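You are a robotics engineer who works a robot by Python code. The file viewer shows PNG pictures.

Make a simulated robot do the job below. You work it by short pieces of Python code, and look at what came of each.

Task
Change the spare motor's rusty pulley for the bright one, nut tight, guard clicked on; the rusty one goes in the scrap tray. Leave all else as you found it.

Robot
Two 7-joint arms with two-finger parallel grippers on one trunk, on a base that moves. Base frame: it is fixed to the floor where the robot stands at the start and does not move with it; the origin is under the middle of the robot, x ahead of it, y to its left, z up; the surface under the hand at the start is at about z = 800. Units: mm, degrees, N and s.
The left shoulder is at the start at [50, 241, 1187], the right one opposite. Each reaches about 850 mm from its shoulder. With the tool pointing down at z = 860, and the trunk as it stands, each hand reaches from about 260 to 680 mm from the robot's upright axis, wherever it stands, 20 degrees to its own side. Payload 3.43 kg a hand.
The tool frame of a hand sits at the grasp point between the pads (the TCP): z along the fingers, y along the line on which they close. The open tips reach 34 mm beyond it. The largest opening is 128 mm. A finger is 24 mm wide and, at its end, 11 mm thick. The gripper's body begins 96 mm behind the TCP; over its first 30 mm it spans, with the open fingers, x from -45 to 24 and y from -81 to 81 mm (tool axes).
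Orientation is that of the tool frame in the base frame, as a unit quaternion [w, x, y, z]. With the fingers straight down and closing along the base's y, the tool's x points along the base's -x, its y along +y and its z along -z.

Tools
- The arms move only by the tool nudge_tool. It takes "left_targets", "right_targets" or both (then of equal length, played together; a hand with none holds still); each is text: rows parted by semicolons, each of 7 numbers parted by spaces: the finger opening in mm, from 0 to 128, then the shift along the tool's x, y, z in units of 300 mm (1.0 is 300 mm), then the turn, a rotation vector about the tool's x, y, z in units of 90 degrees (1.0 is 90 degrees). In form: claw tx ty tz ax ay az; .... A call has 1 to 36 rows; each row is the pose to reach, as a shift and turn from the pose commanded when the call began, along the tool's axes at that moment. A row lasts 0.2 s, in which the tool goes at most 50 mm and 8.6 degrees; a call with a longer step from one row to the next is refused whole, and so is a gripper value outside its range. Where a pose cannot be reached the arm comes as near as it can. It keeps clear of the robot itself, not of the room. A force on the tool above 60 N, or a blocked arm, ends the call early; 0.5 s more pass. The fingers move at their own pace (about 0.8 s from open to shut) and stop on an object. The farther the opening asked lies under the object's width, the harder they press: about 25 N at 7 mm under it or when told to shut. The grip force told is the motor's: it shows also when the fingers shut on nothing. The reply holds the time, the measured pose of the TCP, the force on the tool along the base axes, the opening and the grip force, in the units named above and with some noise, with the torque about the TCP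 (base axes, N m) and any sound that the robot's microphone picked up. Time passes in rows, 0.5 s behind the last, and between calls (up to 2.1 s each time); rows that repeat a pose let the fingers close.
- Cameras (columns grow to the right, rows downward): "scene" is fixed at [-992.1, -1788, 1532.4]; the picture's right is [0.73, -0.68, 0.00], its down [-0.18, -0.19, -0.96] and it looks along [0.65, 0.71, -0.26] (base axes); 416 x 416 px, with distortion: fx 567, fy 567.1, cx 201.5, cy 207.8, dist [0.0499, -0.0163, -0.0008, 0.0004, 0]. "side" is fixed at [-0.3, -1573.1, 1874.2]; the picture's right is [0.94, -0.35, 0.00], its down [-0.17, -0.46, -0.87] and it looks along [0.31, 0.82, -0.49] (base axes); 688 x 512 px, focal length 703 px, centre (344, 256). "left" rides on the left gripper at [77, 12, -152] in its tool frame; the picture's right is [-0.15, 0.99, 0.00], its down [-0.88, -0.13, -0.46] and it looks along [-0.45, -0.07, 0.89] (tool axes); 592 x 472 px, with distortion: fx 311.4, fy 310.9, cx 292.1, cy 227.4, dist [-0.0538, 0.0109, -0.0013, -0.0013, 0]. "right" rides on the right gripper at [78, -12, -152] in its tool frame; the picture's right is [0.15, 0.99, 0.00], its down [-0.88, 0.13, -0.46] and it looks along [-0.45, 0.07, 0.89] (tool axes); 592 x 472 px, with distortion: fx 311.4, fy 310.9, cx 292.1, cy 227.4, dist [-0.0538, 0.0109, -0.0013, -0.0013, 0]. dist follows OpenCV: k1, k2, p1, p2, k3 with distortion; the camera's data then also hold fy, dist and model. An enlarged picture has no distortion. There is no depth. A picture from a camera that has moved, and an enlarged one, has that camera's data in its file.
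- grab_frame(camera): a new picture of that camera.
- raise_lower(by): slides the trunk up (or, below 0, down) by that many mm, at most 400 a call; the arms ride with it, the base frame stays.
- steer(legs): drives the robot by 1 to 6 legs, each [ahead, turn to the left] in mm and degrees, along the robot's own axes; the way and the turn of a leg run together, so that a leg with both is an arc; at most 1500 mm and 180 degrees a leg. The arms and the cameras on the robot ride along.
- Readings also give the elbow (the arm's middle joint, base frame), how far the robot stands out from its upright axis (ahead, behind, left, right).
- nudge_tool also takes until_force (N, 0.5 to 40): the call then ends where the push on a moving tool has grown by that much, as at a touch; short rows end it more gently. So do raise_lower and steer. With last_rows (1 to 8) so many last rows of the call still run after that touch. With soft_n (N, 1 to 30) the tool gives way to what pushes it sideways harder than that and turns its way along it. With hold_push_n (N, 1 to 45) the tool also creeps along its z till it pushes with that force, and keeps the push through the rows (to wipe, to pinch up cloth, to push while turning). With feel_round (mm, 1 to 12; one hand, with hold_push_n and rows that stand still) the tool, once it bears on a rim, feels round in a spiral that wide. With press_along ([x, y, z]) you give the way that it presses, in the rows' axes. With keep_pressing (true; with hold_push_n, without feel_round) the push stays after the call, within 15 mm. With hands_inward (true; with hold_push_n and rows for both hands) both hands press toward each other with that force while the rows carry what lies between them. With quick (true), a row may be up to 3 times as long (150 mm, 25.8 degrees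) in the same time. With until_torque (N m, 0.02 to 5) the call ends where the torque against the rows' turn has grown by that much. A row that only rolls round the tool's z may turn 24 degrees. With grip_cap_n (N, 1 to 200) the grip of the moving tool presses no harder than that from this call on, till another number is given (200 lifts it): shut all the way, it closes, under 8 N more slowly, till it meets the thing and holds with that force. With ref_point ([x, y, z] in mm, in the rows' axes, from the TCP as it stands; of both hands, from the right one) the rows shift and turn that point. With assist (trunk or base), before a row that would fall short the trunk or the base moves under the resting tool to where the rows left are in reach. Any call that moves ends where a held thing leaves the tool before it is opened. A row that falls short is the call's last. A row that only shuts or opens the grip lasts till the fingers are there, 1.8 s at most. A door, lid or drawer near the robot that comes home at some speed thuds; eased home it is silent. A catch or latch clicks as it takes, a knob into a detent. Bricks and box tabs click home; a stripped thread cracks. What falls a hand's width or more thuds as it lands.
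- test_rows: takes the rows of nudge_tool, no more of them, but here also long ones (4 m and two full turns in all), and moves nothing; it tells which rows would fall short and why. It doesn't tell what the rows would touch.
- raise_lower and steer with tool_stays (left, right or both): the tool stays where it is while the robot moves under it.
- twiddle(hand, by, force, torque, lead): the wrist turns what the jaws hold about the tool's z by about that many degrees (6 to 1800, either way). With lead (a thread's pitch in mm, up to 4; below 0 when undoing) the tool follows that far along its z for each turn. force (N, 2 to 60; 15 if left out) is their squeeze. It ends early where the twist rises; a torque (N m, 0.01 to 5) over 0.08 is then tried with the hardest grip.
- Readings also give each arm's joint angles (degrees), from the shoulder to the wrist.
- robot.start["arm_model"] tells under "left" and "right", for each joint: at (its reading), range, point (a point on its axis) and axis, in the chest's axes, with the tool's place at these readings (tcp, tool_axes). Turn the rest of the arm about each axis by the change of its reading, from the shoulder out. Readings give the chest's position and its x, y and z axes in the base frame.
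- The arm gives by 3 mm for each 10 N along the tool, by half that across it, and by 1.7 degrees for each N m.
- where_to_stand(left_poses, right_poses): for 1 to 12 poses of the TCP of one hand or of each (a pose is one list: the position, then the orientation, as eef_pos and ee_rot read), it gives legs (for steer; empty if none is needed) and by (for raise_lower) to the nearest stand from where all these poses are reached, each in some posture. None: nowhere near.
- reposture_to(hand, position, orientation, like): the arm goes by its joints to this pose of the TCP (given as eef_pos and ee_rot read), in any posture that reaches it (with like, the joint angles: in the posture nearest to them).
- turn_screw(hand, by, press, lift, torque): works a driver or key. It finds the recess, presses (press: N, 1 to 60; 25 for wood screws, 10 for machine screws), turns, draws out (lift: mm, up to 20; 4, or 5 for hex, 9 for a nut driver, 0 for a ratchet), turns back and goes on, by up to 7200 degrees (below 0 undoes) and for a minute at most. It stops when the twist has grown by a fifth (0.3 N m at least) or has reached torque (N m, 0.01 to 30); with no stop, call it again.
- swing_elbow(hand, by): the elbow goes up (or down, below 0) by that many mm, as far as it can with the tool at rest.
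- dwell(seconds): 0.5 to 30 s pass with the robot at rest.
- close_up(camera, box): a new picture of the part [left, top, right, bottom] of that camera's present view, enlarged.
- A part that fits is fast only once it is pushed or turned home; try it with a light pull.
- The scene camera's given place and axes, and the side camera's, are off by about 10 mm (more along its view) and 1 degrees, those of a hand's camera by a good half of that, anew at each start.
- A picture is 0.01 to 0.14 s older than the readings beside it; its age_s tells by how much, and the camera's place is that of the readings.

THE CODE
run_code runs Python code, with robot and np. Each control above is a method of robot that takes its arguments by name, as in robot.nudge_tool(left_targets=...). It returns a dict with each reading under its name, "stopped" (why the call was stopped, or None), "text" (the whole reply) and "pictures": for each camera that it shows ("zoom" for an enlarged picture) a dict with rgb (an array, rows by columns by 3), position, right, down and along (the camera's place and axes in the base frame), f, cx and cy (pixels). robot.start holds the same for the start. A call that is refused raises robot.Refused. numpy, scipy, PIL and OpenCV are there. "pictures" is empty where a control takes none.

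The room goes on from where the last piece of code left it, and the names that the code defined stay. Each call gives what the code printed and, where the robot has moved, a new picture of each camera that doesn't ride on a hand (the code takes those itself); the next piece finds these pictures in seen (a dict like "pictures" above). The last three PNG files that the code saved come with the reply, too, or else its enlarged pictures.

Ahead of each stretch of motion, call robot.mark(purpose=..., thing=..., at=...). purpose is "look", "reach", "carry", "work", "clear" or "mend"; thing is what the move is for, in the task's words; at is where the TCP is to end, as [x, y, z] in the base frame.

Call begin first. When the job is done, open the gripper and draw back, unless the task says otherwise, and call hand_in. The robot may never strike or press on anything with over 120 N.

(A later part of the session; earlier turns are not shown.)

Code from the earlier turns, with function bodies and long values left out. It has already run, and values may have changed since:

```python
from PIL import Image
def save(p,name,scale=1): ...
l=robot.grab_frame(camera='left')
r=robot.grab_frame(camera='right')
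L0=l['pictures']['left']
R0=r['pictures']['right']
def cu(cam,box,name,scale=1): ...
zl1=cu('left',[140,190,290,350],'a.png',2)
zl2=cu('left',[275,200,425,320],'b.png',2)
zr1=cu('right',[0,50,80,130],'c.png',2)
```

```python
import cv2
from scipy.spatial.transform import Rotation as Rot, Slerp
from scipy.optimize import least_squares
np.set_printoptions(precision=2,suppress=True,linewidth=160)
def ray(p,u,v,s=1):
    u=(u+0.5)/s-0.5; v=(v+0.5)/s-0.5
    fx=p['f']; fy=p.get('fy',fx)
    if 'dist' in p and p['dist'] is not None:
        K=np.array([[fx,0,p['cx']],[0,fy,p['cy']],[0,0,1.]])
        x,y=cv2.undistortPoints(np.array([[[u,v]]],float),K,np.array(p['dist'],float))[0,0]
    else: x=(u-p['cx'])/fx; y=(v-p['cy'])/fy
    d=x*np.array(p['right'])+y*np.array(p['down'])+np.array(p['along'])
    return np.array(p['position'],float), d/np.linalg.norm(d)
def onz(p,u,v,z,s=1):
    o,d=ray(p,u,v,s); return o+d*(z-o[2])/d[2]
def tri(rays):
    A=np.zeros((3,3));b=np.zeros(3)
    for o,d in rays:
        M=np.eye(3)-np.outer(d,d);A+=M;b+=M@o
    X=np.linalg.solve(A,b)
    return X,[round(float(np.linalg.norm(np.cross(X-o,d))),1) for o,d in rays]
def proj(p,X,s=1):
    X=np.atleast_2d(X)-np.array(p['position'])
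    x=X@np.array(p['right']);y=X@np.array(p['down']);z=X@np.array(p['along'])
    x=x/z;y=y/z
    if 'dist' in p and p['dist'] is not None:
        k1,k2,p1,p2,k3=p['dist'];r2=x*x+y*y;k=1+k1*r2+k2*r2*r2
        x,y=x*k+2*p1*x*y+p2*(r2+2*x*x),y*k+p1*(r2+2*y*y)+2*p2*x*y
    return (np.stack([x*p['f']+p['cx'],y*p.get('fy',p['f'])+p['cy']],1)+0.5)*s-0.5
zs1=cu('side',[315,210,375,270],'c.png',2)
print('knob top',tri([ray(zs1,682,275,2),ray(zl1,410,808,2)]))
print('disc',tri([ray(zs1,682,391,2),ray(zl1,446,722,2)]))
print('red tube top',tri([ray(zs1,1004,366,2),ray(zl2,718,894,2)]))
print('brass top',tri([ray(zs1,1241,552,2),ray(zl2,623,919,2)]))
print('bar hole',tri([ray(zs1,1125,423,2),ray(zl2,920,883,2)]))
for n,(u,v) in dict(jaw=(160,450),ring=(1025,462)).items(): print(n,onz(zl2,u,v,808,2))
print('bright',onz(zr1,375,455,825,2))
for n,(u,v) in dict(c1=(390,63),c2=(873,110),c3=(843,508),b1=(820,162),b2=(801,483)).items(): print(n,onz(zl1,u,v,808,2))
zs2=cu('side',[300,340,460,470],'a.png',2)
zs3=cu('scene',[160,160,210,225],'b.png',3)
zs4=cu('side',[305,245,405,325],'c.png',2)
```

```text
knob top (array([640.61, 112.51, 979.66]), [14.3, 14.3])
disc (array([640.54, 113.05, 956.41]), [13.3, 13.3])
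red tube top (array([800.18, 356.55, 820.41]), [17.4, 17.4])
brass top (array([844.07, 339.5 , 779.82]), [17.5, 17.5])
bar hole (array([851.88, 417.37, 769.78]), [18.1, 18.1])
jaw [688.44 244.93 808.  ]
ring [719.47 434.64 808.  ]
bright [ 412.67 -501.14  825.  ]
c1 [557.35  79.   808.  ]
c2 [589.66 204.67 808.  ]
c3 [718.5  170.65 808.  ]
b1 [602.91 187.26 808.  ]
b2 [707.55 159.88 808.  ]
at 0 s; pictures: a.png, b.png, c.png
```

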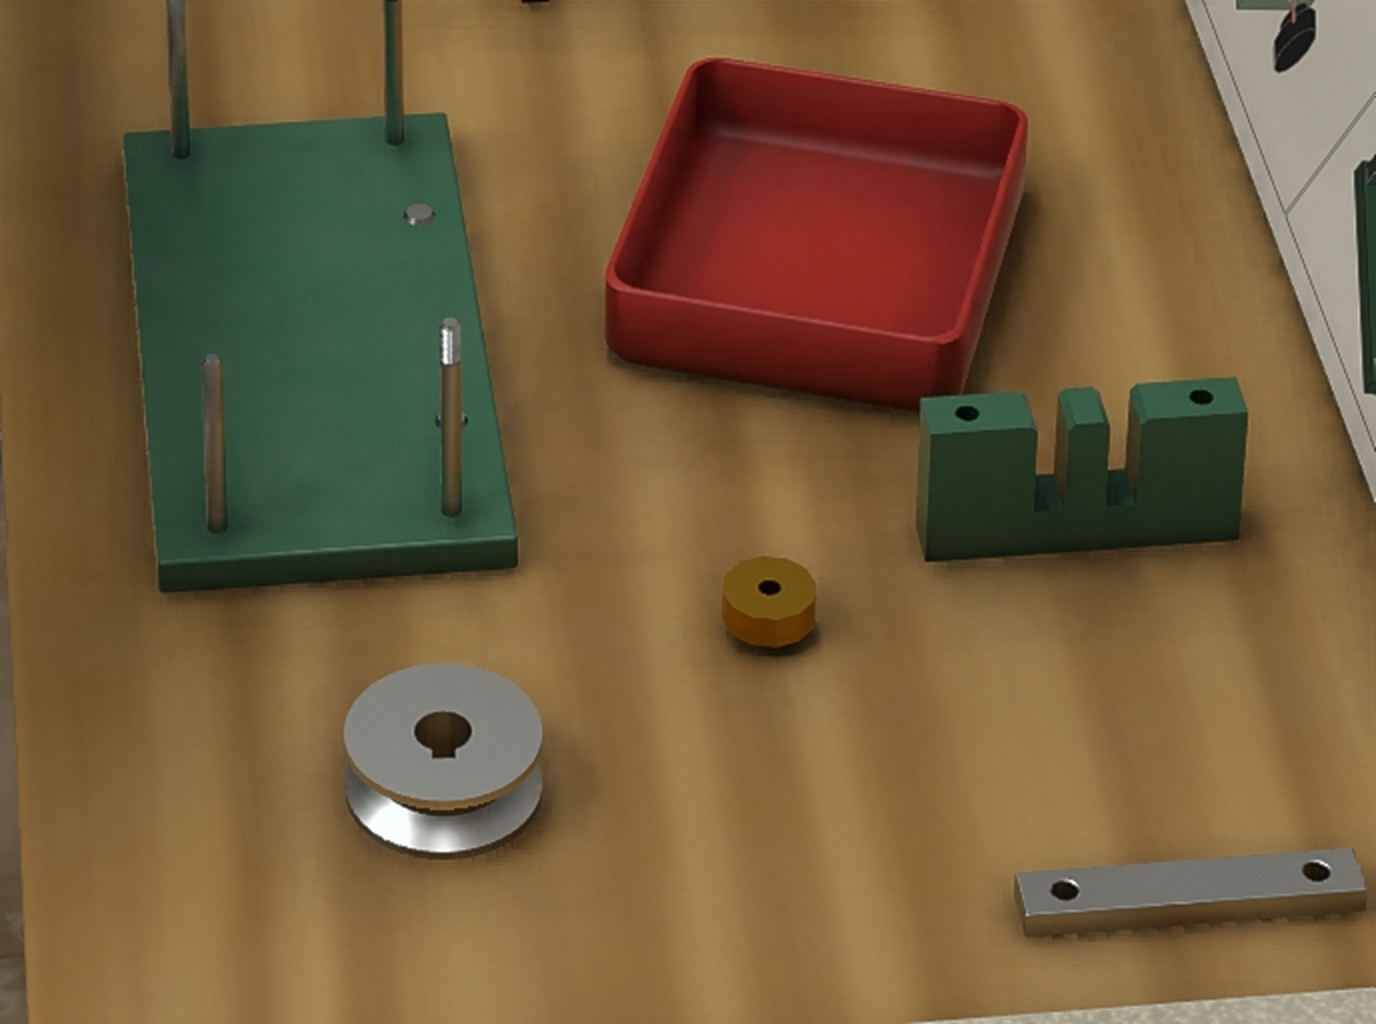

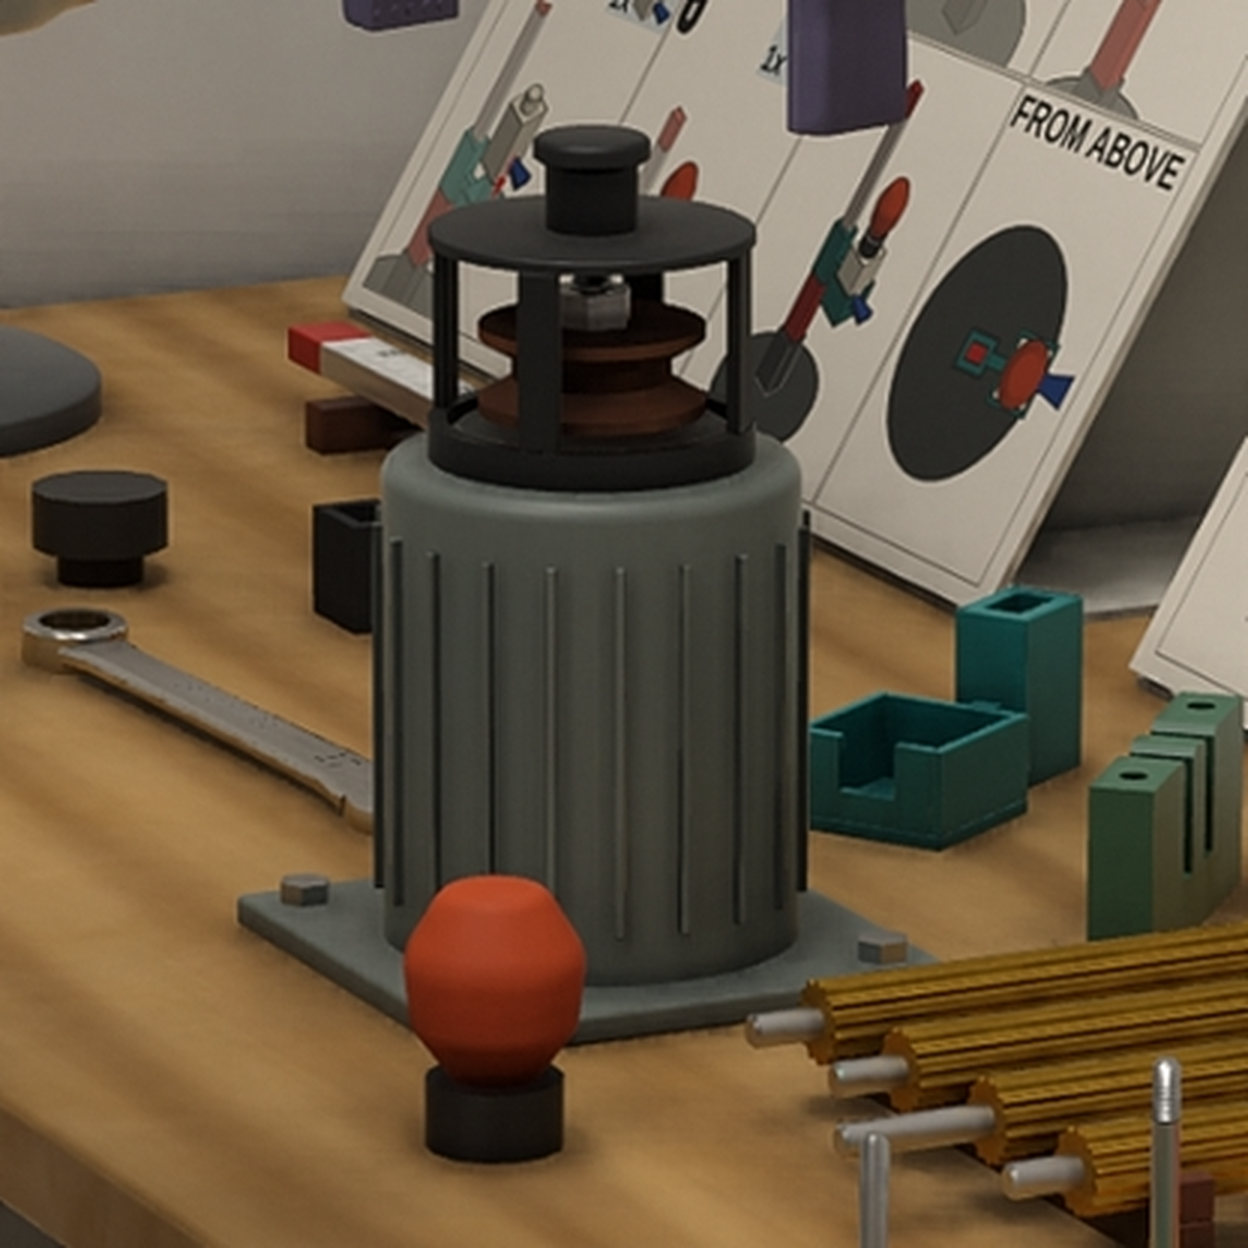

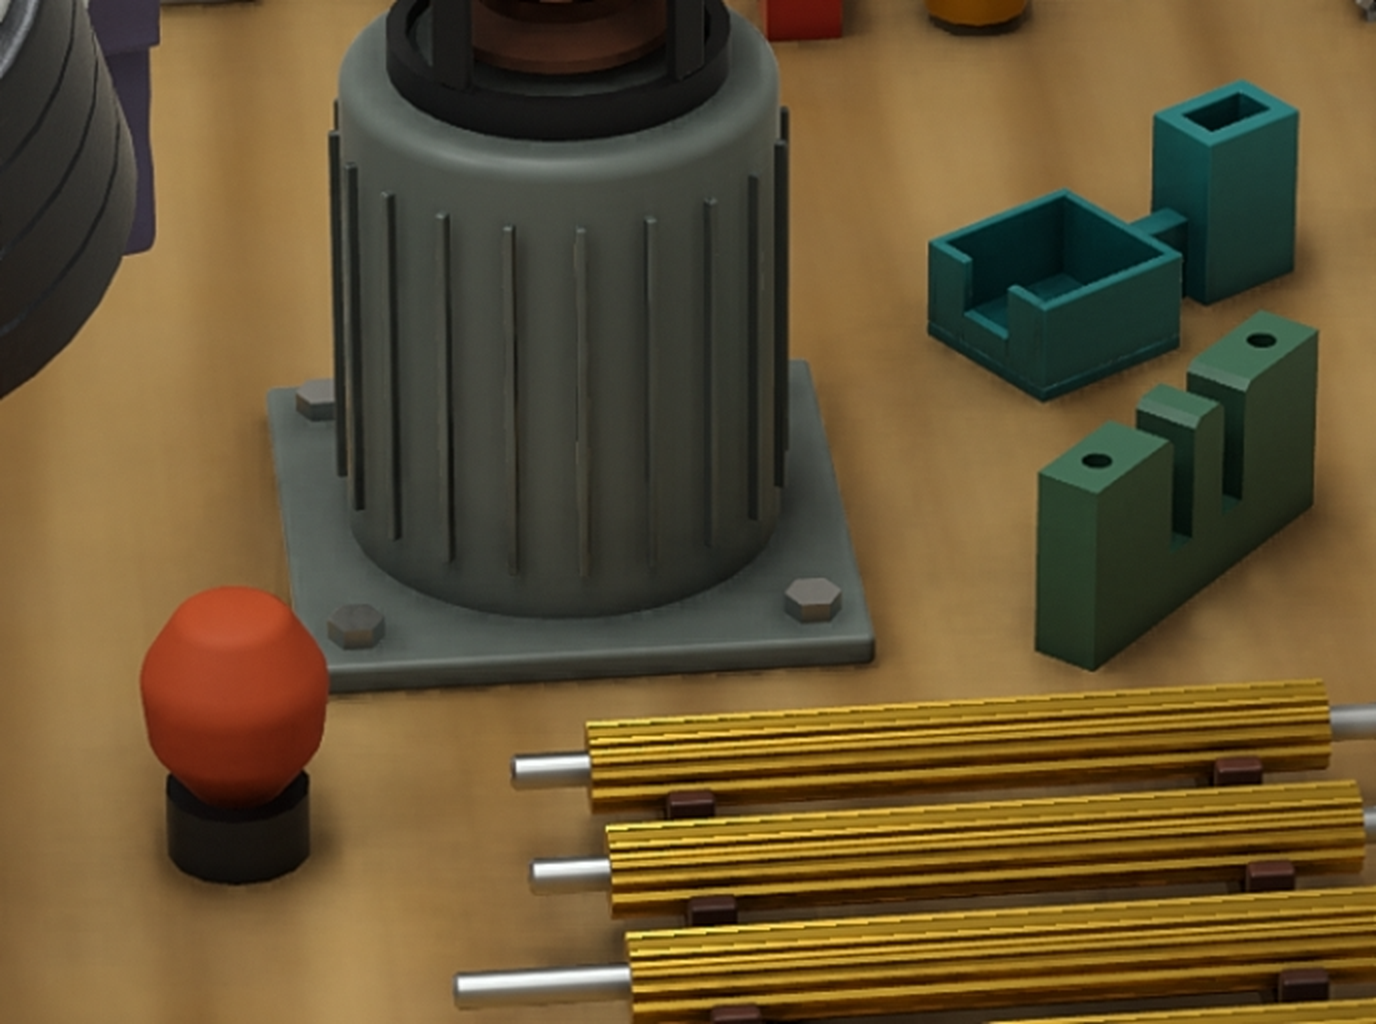

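```python
zr2=cu('right',[330,180,480,390],'a.png',2)
zr3=cu('right',[30,50,260,290],'b.png',2)
zs5=cu('scene',[185,190,295,275],'c.png',3)
```

```text
at 0 s; pictures: a.png, b.png, c.png
```

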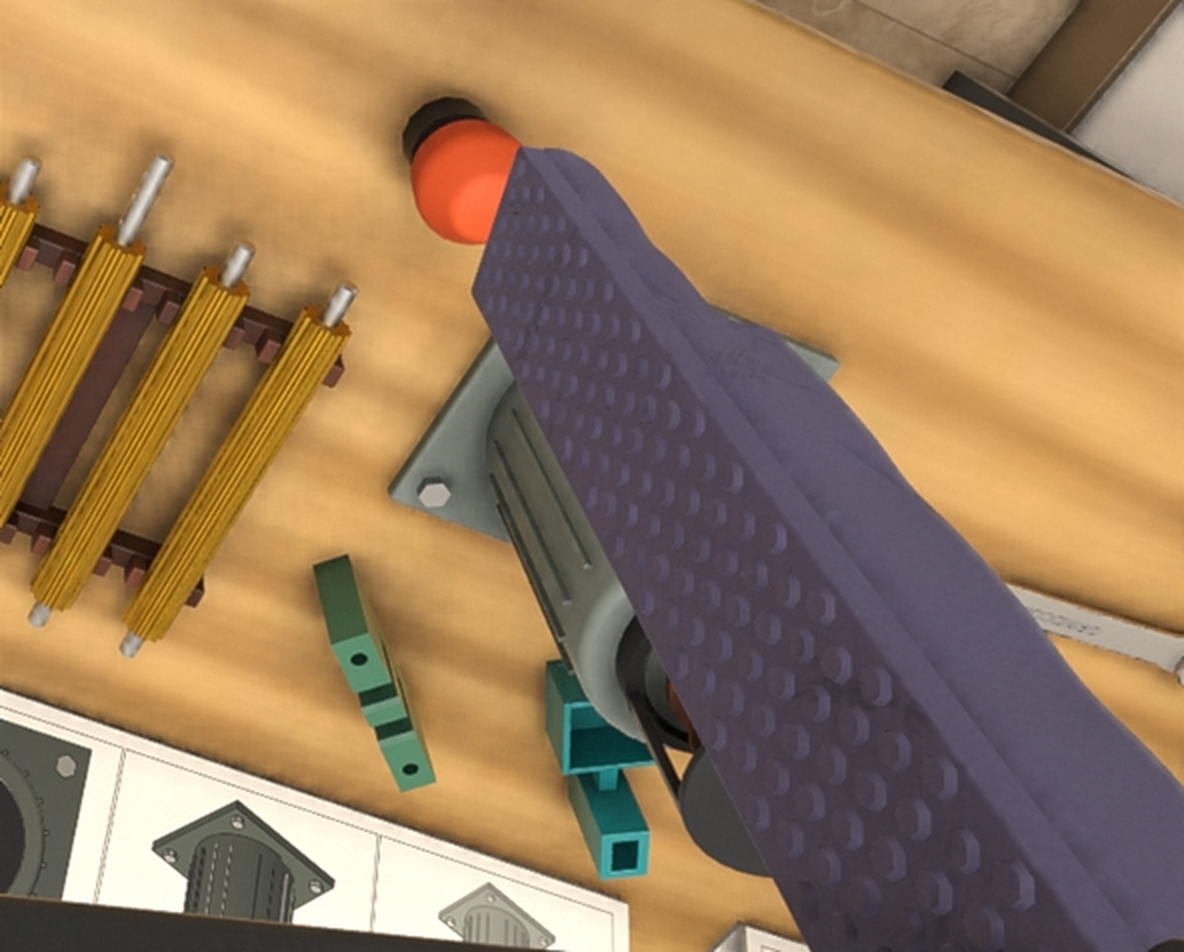

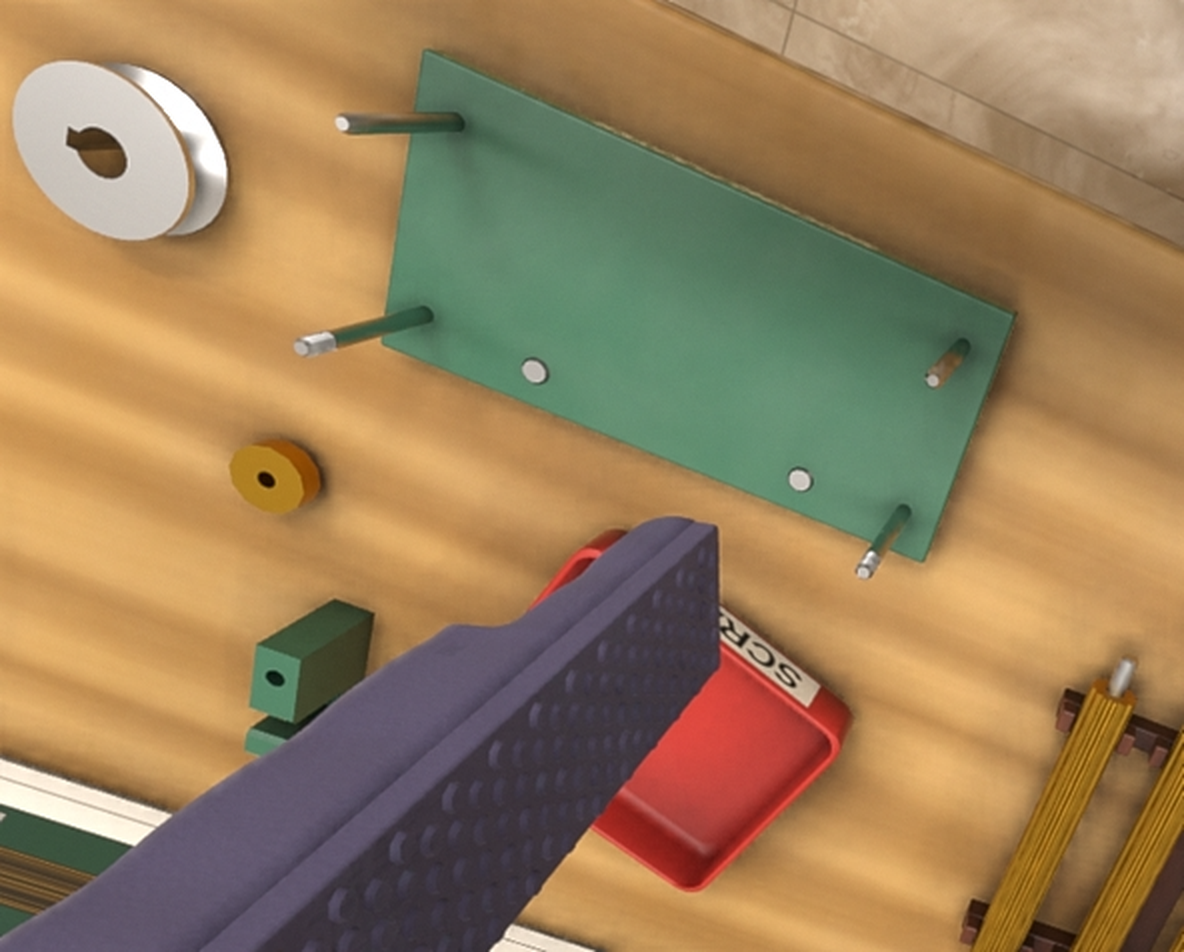

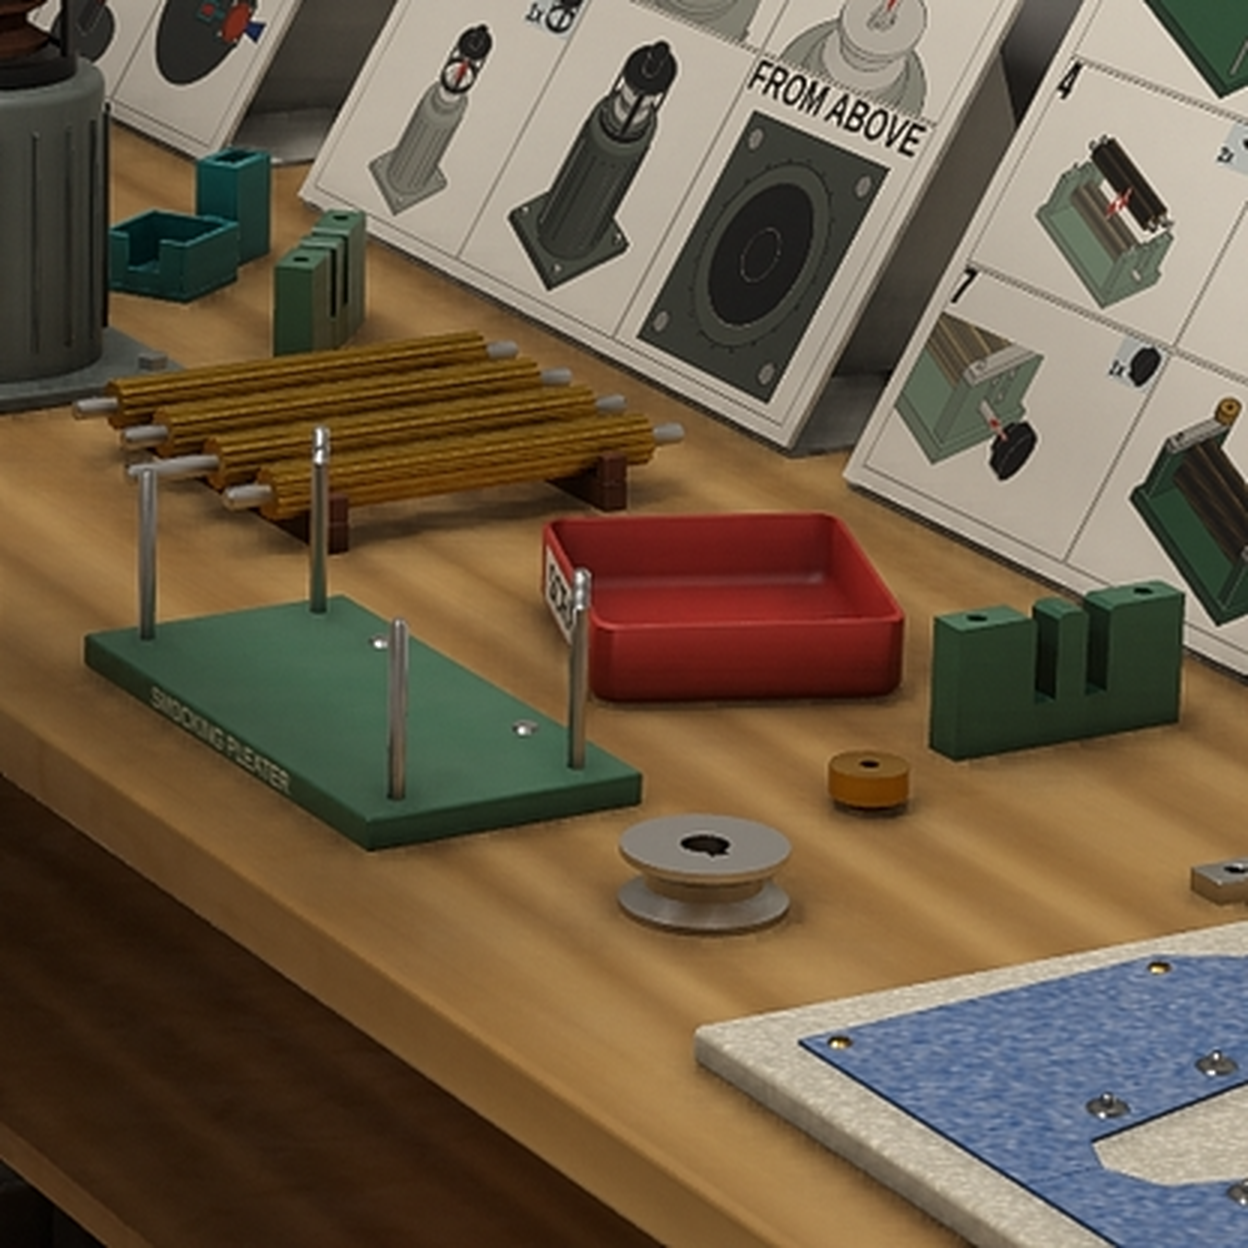

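```python
zr4=cu('right',[480,260,592,380],'a.png',2)
zs6=cu('scene',[130,120,215,205],'b.png',3)
zl3=cu('left',[30,160,170,290],'c.png',2)
```

```text
at 0 s; pictures: a.png, b.png, c.png
```

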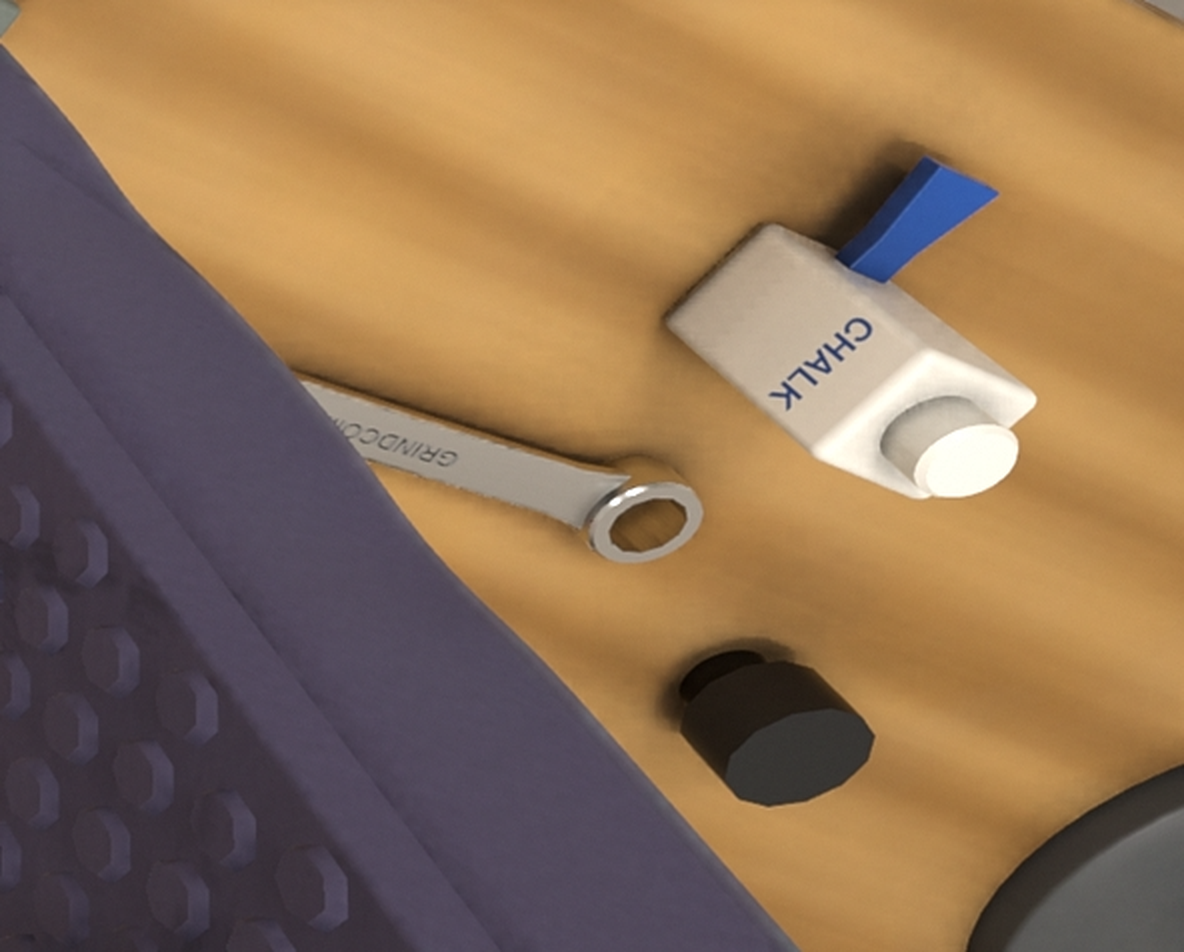

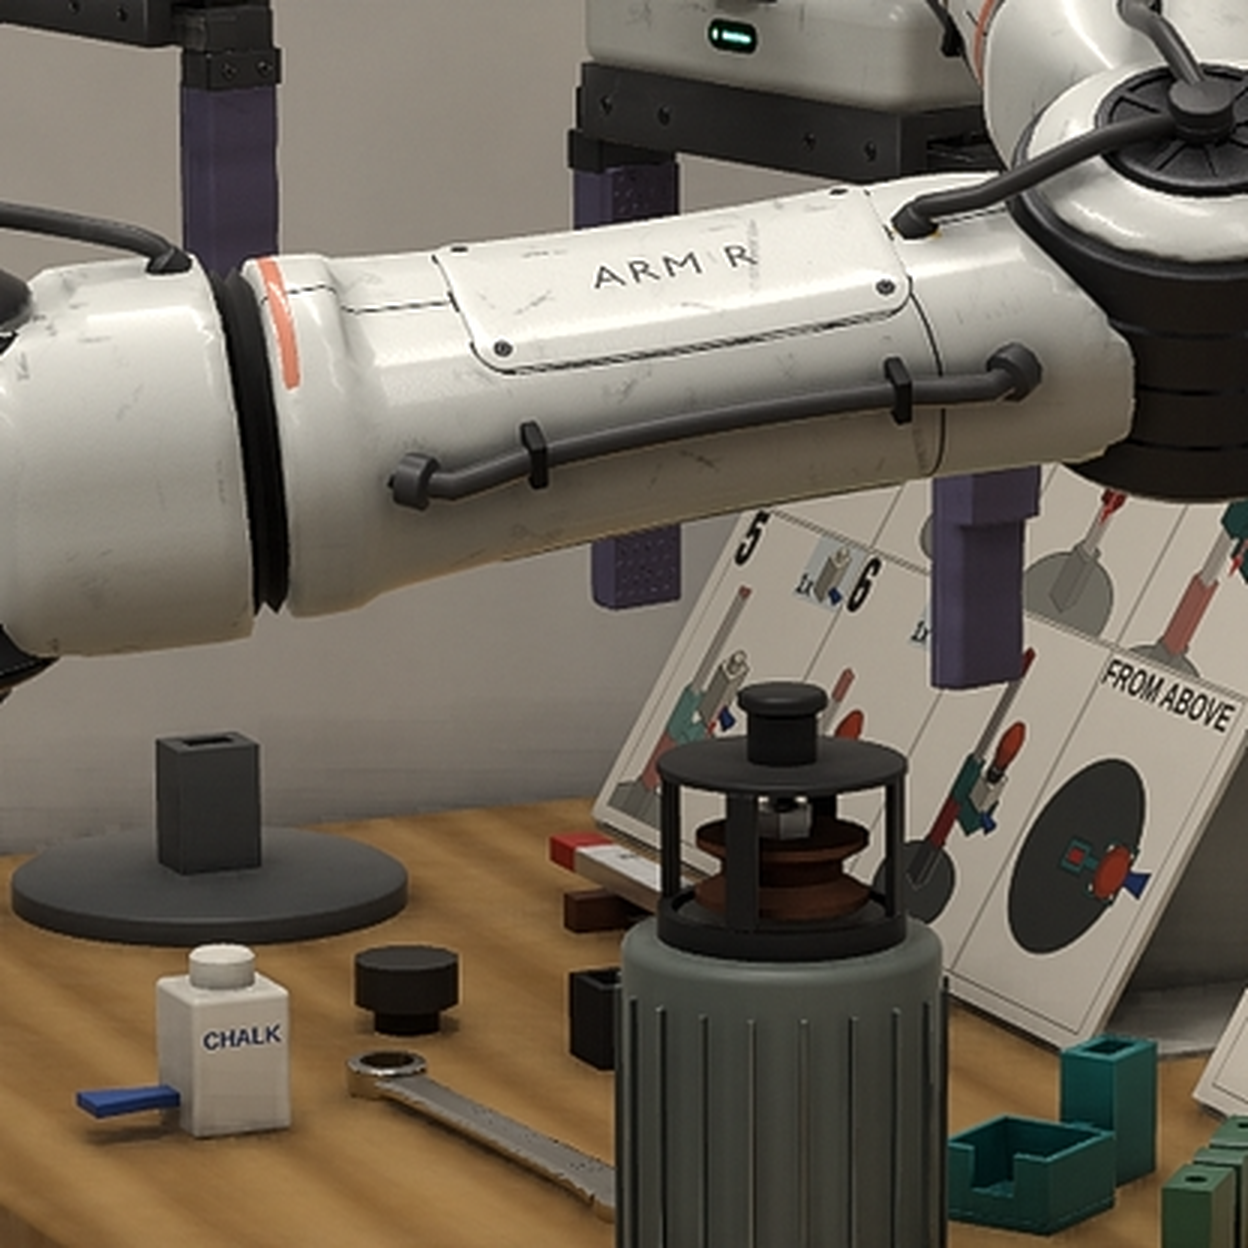

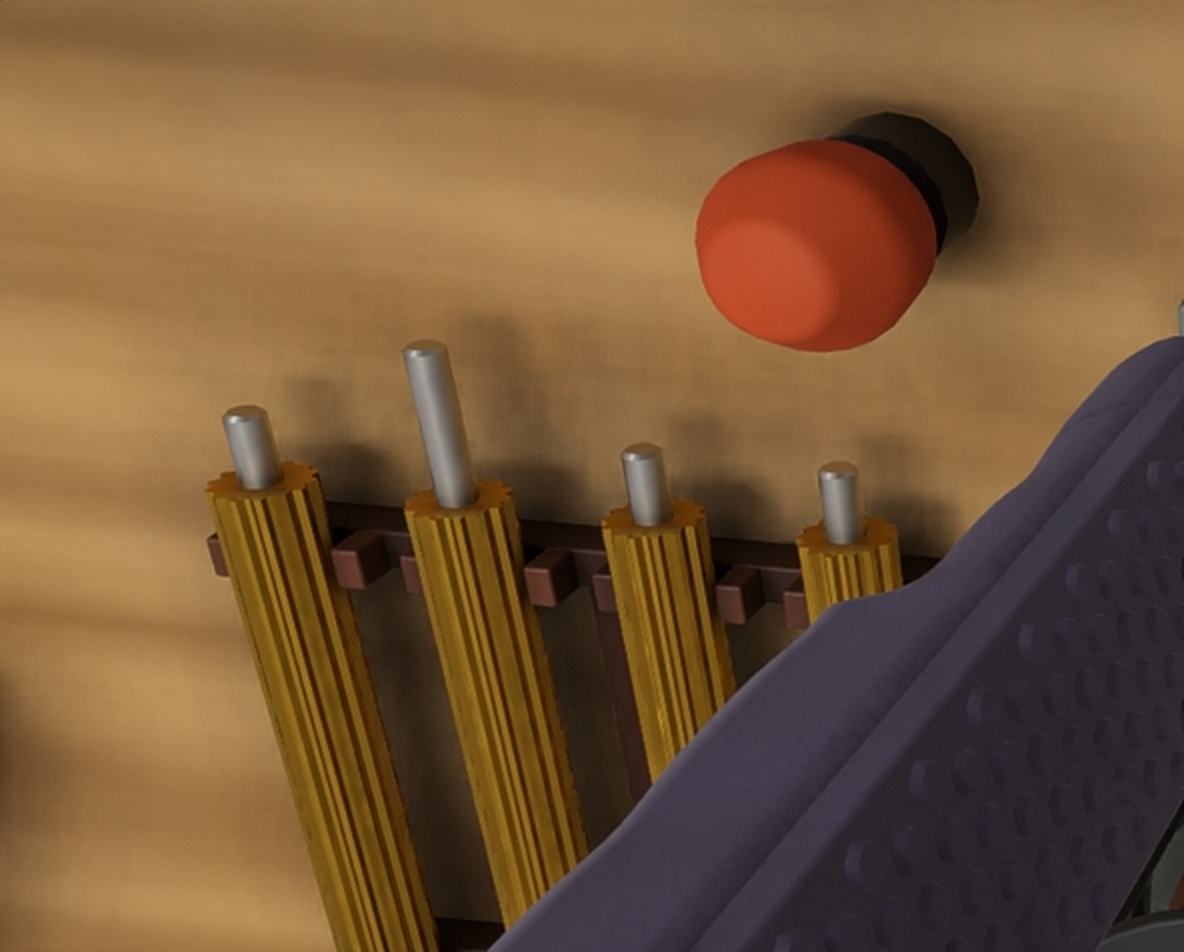

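```python
def cz(cam,box): return robot.close_up(camera=cam,box=box)['pictures']['zoom']
fl1=cz('left',[150,190,230,254]); fl2=cz('left',[365,160,445,224])
fr1=cz('right',[130,165,210,229]); fr2=cz('right',[350,200,430,264])
Image.fromarray(np.vstack([np.hstack([fl1['rgb'],fl2['rgb']]),np.hstack([fr1['rgb'],fr2['rgb']])])).save('a.png')
print(fl1['rgb'].shape, fl1['f'])
for p in (fl1,fl2,zl1,zl2,L0): print(p['position'],p['along'])
```

```text
(476, 592, 3) 2266.7
[ 399.9  280.5 1261.3] [ 0.45 -0.06 -0.89]
[ 399.9  280.5 1261.3] [ 0.45 -0.06 -0.89]
[ 399.9  280.5 1261.3] [ 0.45 -0.06 -0.89]
[ 399.9  280.5 1261.3] [ 0.45 -0.06 -0.89]
[ 399.9  280.5 1261.3] [ 0.45 -0.06 -0.89]
at 0 s; pictures: a.png
```

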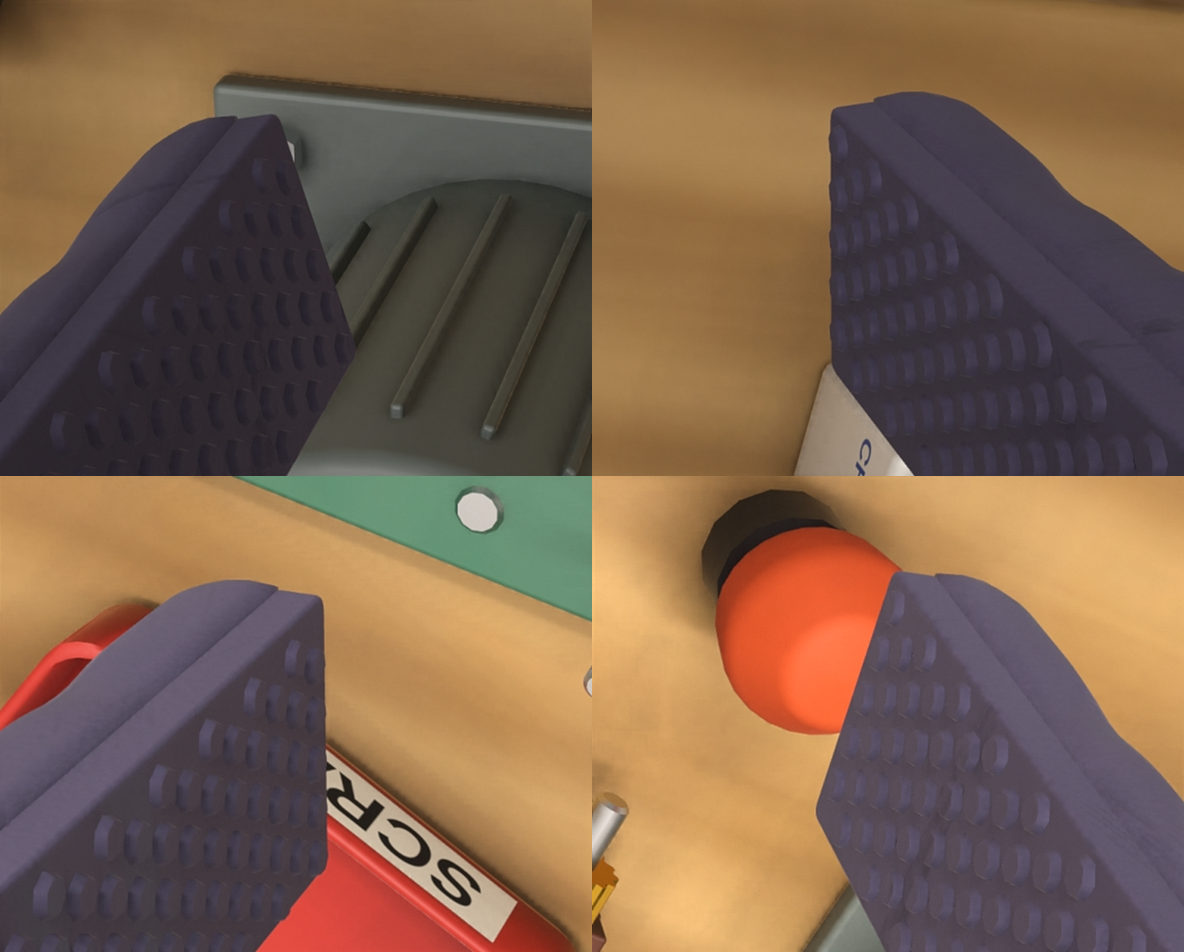

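```python
def Q2R(q): return Rot.from_quat([q[1],q[2],q[3],q[0]])
def R2Q(R):
    q=R.as_quat(); return [float(q[3]),float(q[0]),float(q[1]),float(q[2])]
S0=robot.start
def pose(st,h): return np.array(st[h+'_eef_pos'],float),Q2R(st[h+'_ee_rot'])
CAMS=['side','scene','left','right']
DELTA={c:np.zeros(6) for c in CAMS}
def camR(p): 
    M=np.stack([p['right'],p['down'],p['along']],1); U,_,V=np.linalg.svd(M); return U@V
def fix(p,cam,d=None):
    d=DELTA[cam] if d is None else d
    M=camR(p); q=dict(p); q['position']=np.array(p['position'])+M@d[:3]
    M2=M@Rot.from_rotvec(np.radians(d[3:])).as_matrix()
    q['right'],q['down'],q['along']=M2.T; return q
# nominal mount
for h,p in (('left',L0),('right',R0)):
    P,R=pose(S0,h); print(h,R.inv().apply(p['position']-P), (R.inv().as_matrix()@camR(p)).T.round(4).tolist())
    am=S0['arm_model'][h]; print(np.array(am['tcp'])+S0['chest position'])
OBS=[]
def ob(name,cam,p,u,v,s=1,sig=1.0): OBS.append((name,cam,{k:w for k,w in p.items() if k!='rgb'},u,v,s,sig))
ob('knob','side',zs1,682,273,2,2);ob('knob','left',zl1,410,810,2,2);ob('knob','scene',zs3,592,141,3,2)
ob('redtube','side',zs1,1004,366,2);ob('redtube','left',zl2,718,894,2)
ob('brass1','side',zs1,1241,552,2);ob('brass1','left',zl2,623,919,2)
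ob('barh','side',zs1,1125,423,2);ob('barh','left',zl2,920,883,2)
ob('ring','left',zl2,1025,462,2);ob('ring','right',zr4,646,523,2);ob('ring','scene',zs3,75,620,3)
ob('chalk','right',zr4,966,460,2);ob('chalk','side',zs1,188,291,2);ob('chalk','scene',zs6,221,951,3)
ob('bknob','right',zr4,799,757,2);ob('bknob','scene',zs3,100,487,3);ob('bknob','side',zs1,696,213,2,2)
ob('boltNL','left',zl1,820,162,2);ob('boltNL','scene',zs3,304,881,3)
ob('boltFR','right',zr2,434,493,2);ob('boltFR','scene',zs3,882,939,3);ob('boltFR','side',zs4,812,592,2)
ob('g1','right',zr2,359,659,2);ob('g1','scene',zs3,1133,775,3);ob('g1','side',zs4,1097,460,2)
ob('g2','right',zr2,410,769,2);ob('g2','scene',zs3,1201,706,3);ob('g2','side',zs4,1262,340,2)
ob('teal','right',zr2,624,855,2);ob('teal','scene',zs3,1020,601,3);ob('teal','side',zs4,1227,112,2);ob('teal','left',zl1,951,879,2)
ob('rl3','right',zr2,163,160,2,2);ob('rl3','left',zl3,425,348,2,2);ob('rl3','side',zs4,457,990,2,2)
ob('rl2','right',zr2,245,247,2,2);ob('rl2','left',zl3,642,451,2,2);ob('rl2','side',zs4,532,876,2,2);ob('rl2','scene',zs3,835,1076,3,2)
ob('rl1','right',zr2,348,288,2,2);ob('rl1','left',zl3,838,469,2,2);ob('rl1','side',zs4,514,772,2,2);ob('rl1','scene',zs3,752,1029,3,2)
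ob('bright','right',zr1,375,455,2);ob('bright','side',zs2,443,731,2);ob('bright','scene',zs5,705,844,3)
ob('brass2','right',zr3,266,479,2);ob('brass2','side',zs2,769,587,2);ob('brass2','scene',zs5,870,764,3)
ob('g3','right',zr3,275,678,2);ob('g3','side',zs2,967,413,2);ob('g3','scene',zs5,977,618,3)
ob('pin1','right',zr3,800,480,2);ob('pin1','side',zs2,419,212,2);ob('pin1','scene',zs5,380,639,3,2)
ob('pc1','right',zr3,425,50,2);ob('pc1','side',zs2,159,564,2);ob('pc1','scene',zs5,368,821,3)
ob('pc2','right',zr3,924,562,2);ob('pc2','side',zs2,445,113,2);ob('pc2','scene',zs5,345,594,3)
ob('pc3','right',zr3,1016,314,2);ob('pc3','side',zs2,123,133,2);ob('pc3','scene',zs5,83,636,3)
# finger corners: (hand, sx, sy), cam, picture
FOBS=[('left',1,-1,'left',fl1,277,113,1),('left',-1,-1,'left',fl1,356,350,1),('left',1,1,'left',fl2,831-592,108,1),('left',-1,1,'left',fl2,832-592,364,1),
('right',1,-1,'right',fr1,324,597-476,1),('right',-1,-1,'right',fr1,327,868-476,1),('right',1,1,'right',fr2,895-592,571-476,1),('right',-1,1,'right',fr2,815-592,814-476,1),
('right',1,1,'scene',zs6,612,608,3),('right',-1,1,'scene',zs6,681,600,3)]
def bundle(verbose=True):
    names=sorted({o[0] for o in OBS}); names=[n for n in names if sum(o[0]==n for o in OBS)>1]
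    X0=[tri([ray(fix(o[2],o[1]),o[3],o[4],o[5]) for o in OBS if o[0]==n])[0] for n in names]
    x0=np.concatenate([np.concatenate([DELTA[c] for c in CAMS]),[12,34,64],np.ravel(X0)])
    def res(x,det=False):
        D={c:x[6*i:6*i+6] for i,c in enumerate(CAMS)}; w,t,o_=x[24:27]; X=dict(zip(names,x[27:].reshape(-1,3))); r=[];lab=[]
        for n,c,p,u,v,s,sg in OBS:
            if n not in X: continue
            q=fix(p,c,D[c]); e=(proj(q,X[n],s)[0]-[u,v])/s
            dist=(X[n]-q['position'])@q['along']; mm=dist/q['f']
            sig=np.hypot(sg*0.7*mm,0.4 if c in('left','right') else 0.15)
            r+=list(e*mm/sig); lab.append((n,c,(e*mm).round(2)))
        for h,sx,sy,c,p,u,v,s in FOBS:
            P,R=pose(S0,h); Xf=P+R.apply([sx*w,sy*o_,t]); q=fix(p,c,D[c]); e=(proj(q,Xf,s)[0]-[u,v])/s
            mm=(Xf-q['position'])@q['along']/q['f']; r+=list(e*mm/(0.25 if c==h else 0.8)); lab.append((h+str((sx,sy)),c,(e*mm).round(2)))
        for c in CAMS:
            sg=np.array([7,7,12,.7,.7,.7]) if c in('side','scene') else np.array([3.5,3.5,5,.4,.4,.4]); r+=list(D[c]/sg)
        r+=[(w-12)/0.7,(t-34)/0.7,(o_-64)/0.5]
        return (lab,D,X) if det else np.array(r)
    sol=least_squares(res,x0); lab,D,X=res(sol.x,True); DELTA.update(D)
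    if verbose:
        print('cost',sol.cost,len(sol.fun),sol.x[24:27])
        for l_ in lab:
            if np.abs(l_[2]).max()>0.6: print(l_)
        for c in CAMS: print(c,D[c])
    return X
X=bundle()
for n in X: print(n,X[n])
```

```text
left [  77.68   11.55 -152.62] [[-0.1463, 0.9892, -0.0033], [-0.8799, -0.1317, -0.4564], [-0.452, -0.0639, 0.8897]]
[ 477.6  269.1 1109.6]
right [  76.92  -11.45 -151.3 ] [[0.1438, 0.9896, -0.0008], [-0.881, 0.1276, -0.4555], [-0.4507, 0.0662, 0.8902]]
[ 420.3 -131.4 1119.8]
cost 25.205196965026975 177 [11.76 33.45 64.96]
('chalk', 'scene', array([0.68, 0.79]))
('rl3', 'right', array([ 0.57, -0.97]))
('rl1', 'right', array([ 0.26, -0.67]))
('pc2', 'scene', array([-0.8 ,  0.52]))
side [ 3.95  1.82  9.68  1.03 -0.23  0.37]
scene [-8.77  4.07 -5.04 -0.63 -0.22 -0.79]
left [ 0.37 -1.1   7.52  0.38 -0.49  0.36]
right [ 5.01 -6.68 11.99  0.25  0.34 -0.46]
barh [827.07 402.24 810.96]
bknob [770.3  492.07 827.59]
boltFR [667.71  59.81 814.39]
boltNL [594.6  186.94 814.21]
brass1 [821.92 331.04 816.99]
brass2 [ 520.95 -457.86  815.32]
bright [ 411.28 -486.37  821.56]
chalk [640.71 426.31 861.8 ]
g1 [727.49  36.99 849.03]
g2 [784.94  73.78 849.01]
g3 [ 587.67 -444.75  848.46]
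knob [ 630.86  123.7  1002.55]
pc1 [ 363.86 -382.2   811.39]
pc2 [ 517.16 -209.37  812.36]
pc3 [ 417.28 -182.12  811.83]
pin1 [ 490.12 -257.44  814.11]
redtube [778.84 346.82 857.45]
ring [709.5  424.88 813.36]
rl1 [573.4   -1.08 823.6 ]
rl2 [562.62 -41.65 823.64]
rl3 [532.81 -77.19 823.48]
teal [824.92 182.48 847.25]
at 0 s; pictures: none, as the robot has not moved
```

```python
Lf=fix(L0,'left');Rf=fix(R0,'right')
E=np.array([onz(Lf,0,225,800,2),onz(Lf,600,283,800,2),onz(Lf,1183,358,800,2),onz(Rf,100,0,800,2),onz(Rf,770,301,800,2),onz(Rf,1183,507,800,2)])
print(E)
dv=E[2]-E[3]; dv/=np.linalg.norm(dv); nrm=np.array([dv[1],-dv[0],0]); print(dv,nrm,E@nrm,np.degrees(np.arctan2(nrm[1],nrm[0])))
za=cu('scene',[0,180,240,416],'a.png',3)
zb=cu('side',[40,280,340,512],'b.png',2)
def qd(yaw): return R2Q(Rot.from_euler('z',yaw,degrees=True)*Q2R([0,0,1,0]))
print(robot.where_to_stand(left_poses=[[695,345,835]+qd(81),[650,240,1000]+qd(81)],right_poses=[[631,124,1090]+qd(0),[631,124,980]+qd(0),[411,-486,840]+qd(0),[600,-310,850]+qd(0)])['text'])
```

```text
[[ 382.96 -141.28  800.  ]
 [ 493.23  276.03  800.  ]
 [ 616.32  724.07  800.  ]
 [ 303.91 -446.1   800.  ]
 [ 423.18   14.73  800.  ]
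 [ 539.28  444.18  800.  ]]
[0.26 0.97 0.  ] [ 0.97 -0.26  0.  ] [406.45 405.34 408.7  408.7  405.06 406.46] -14.947963557791951
legs: [[0.0, 18.4], [237.2, 0.0], [0.0, -18.4]]
by: 0.0
at 0 s; pictures: scene, side, a.png, b.png
```

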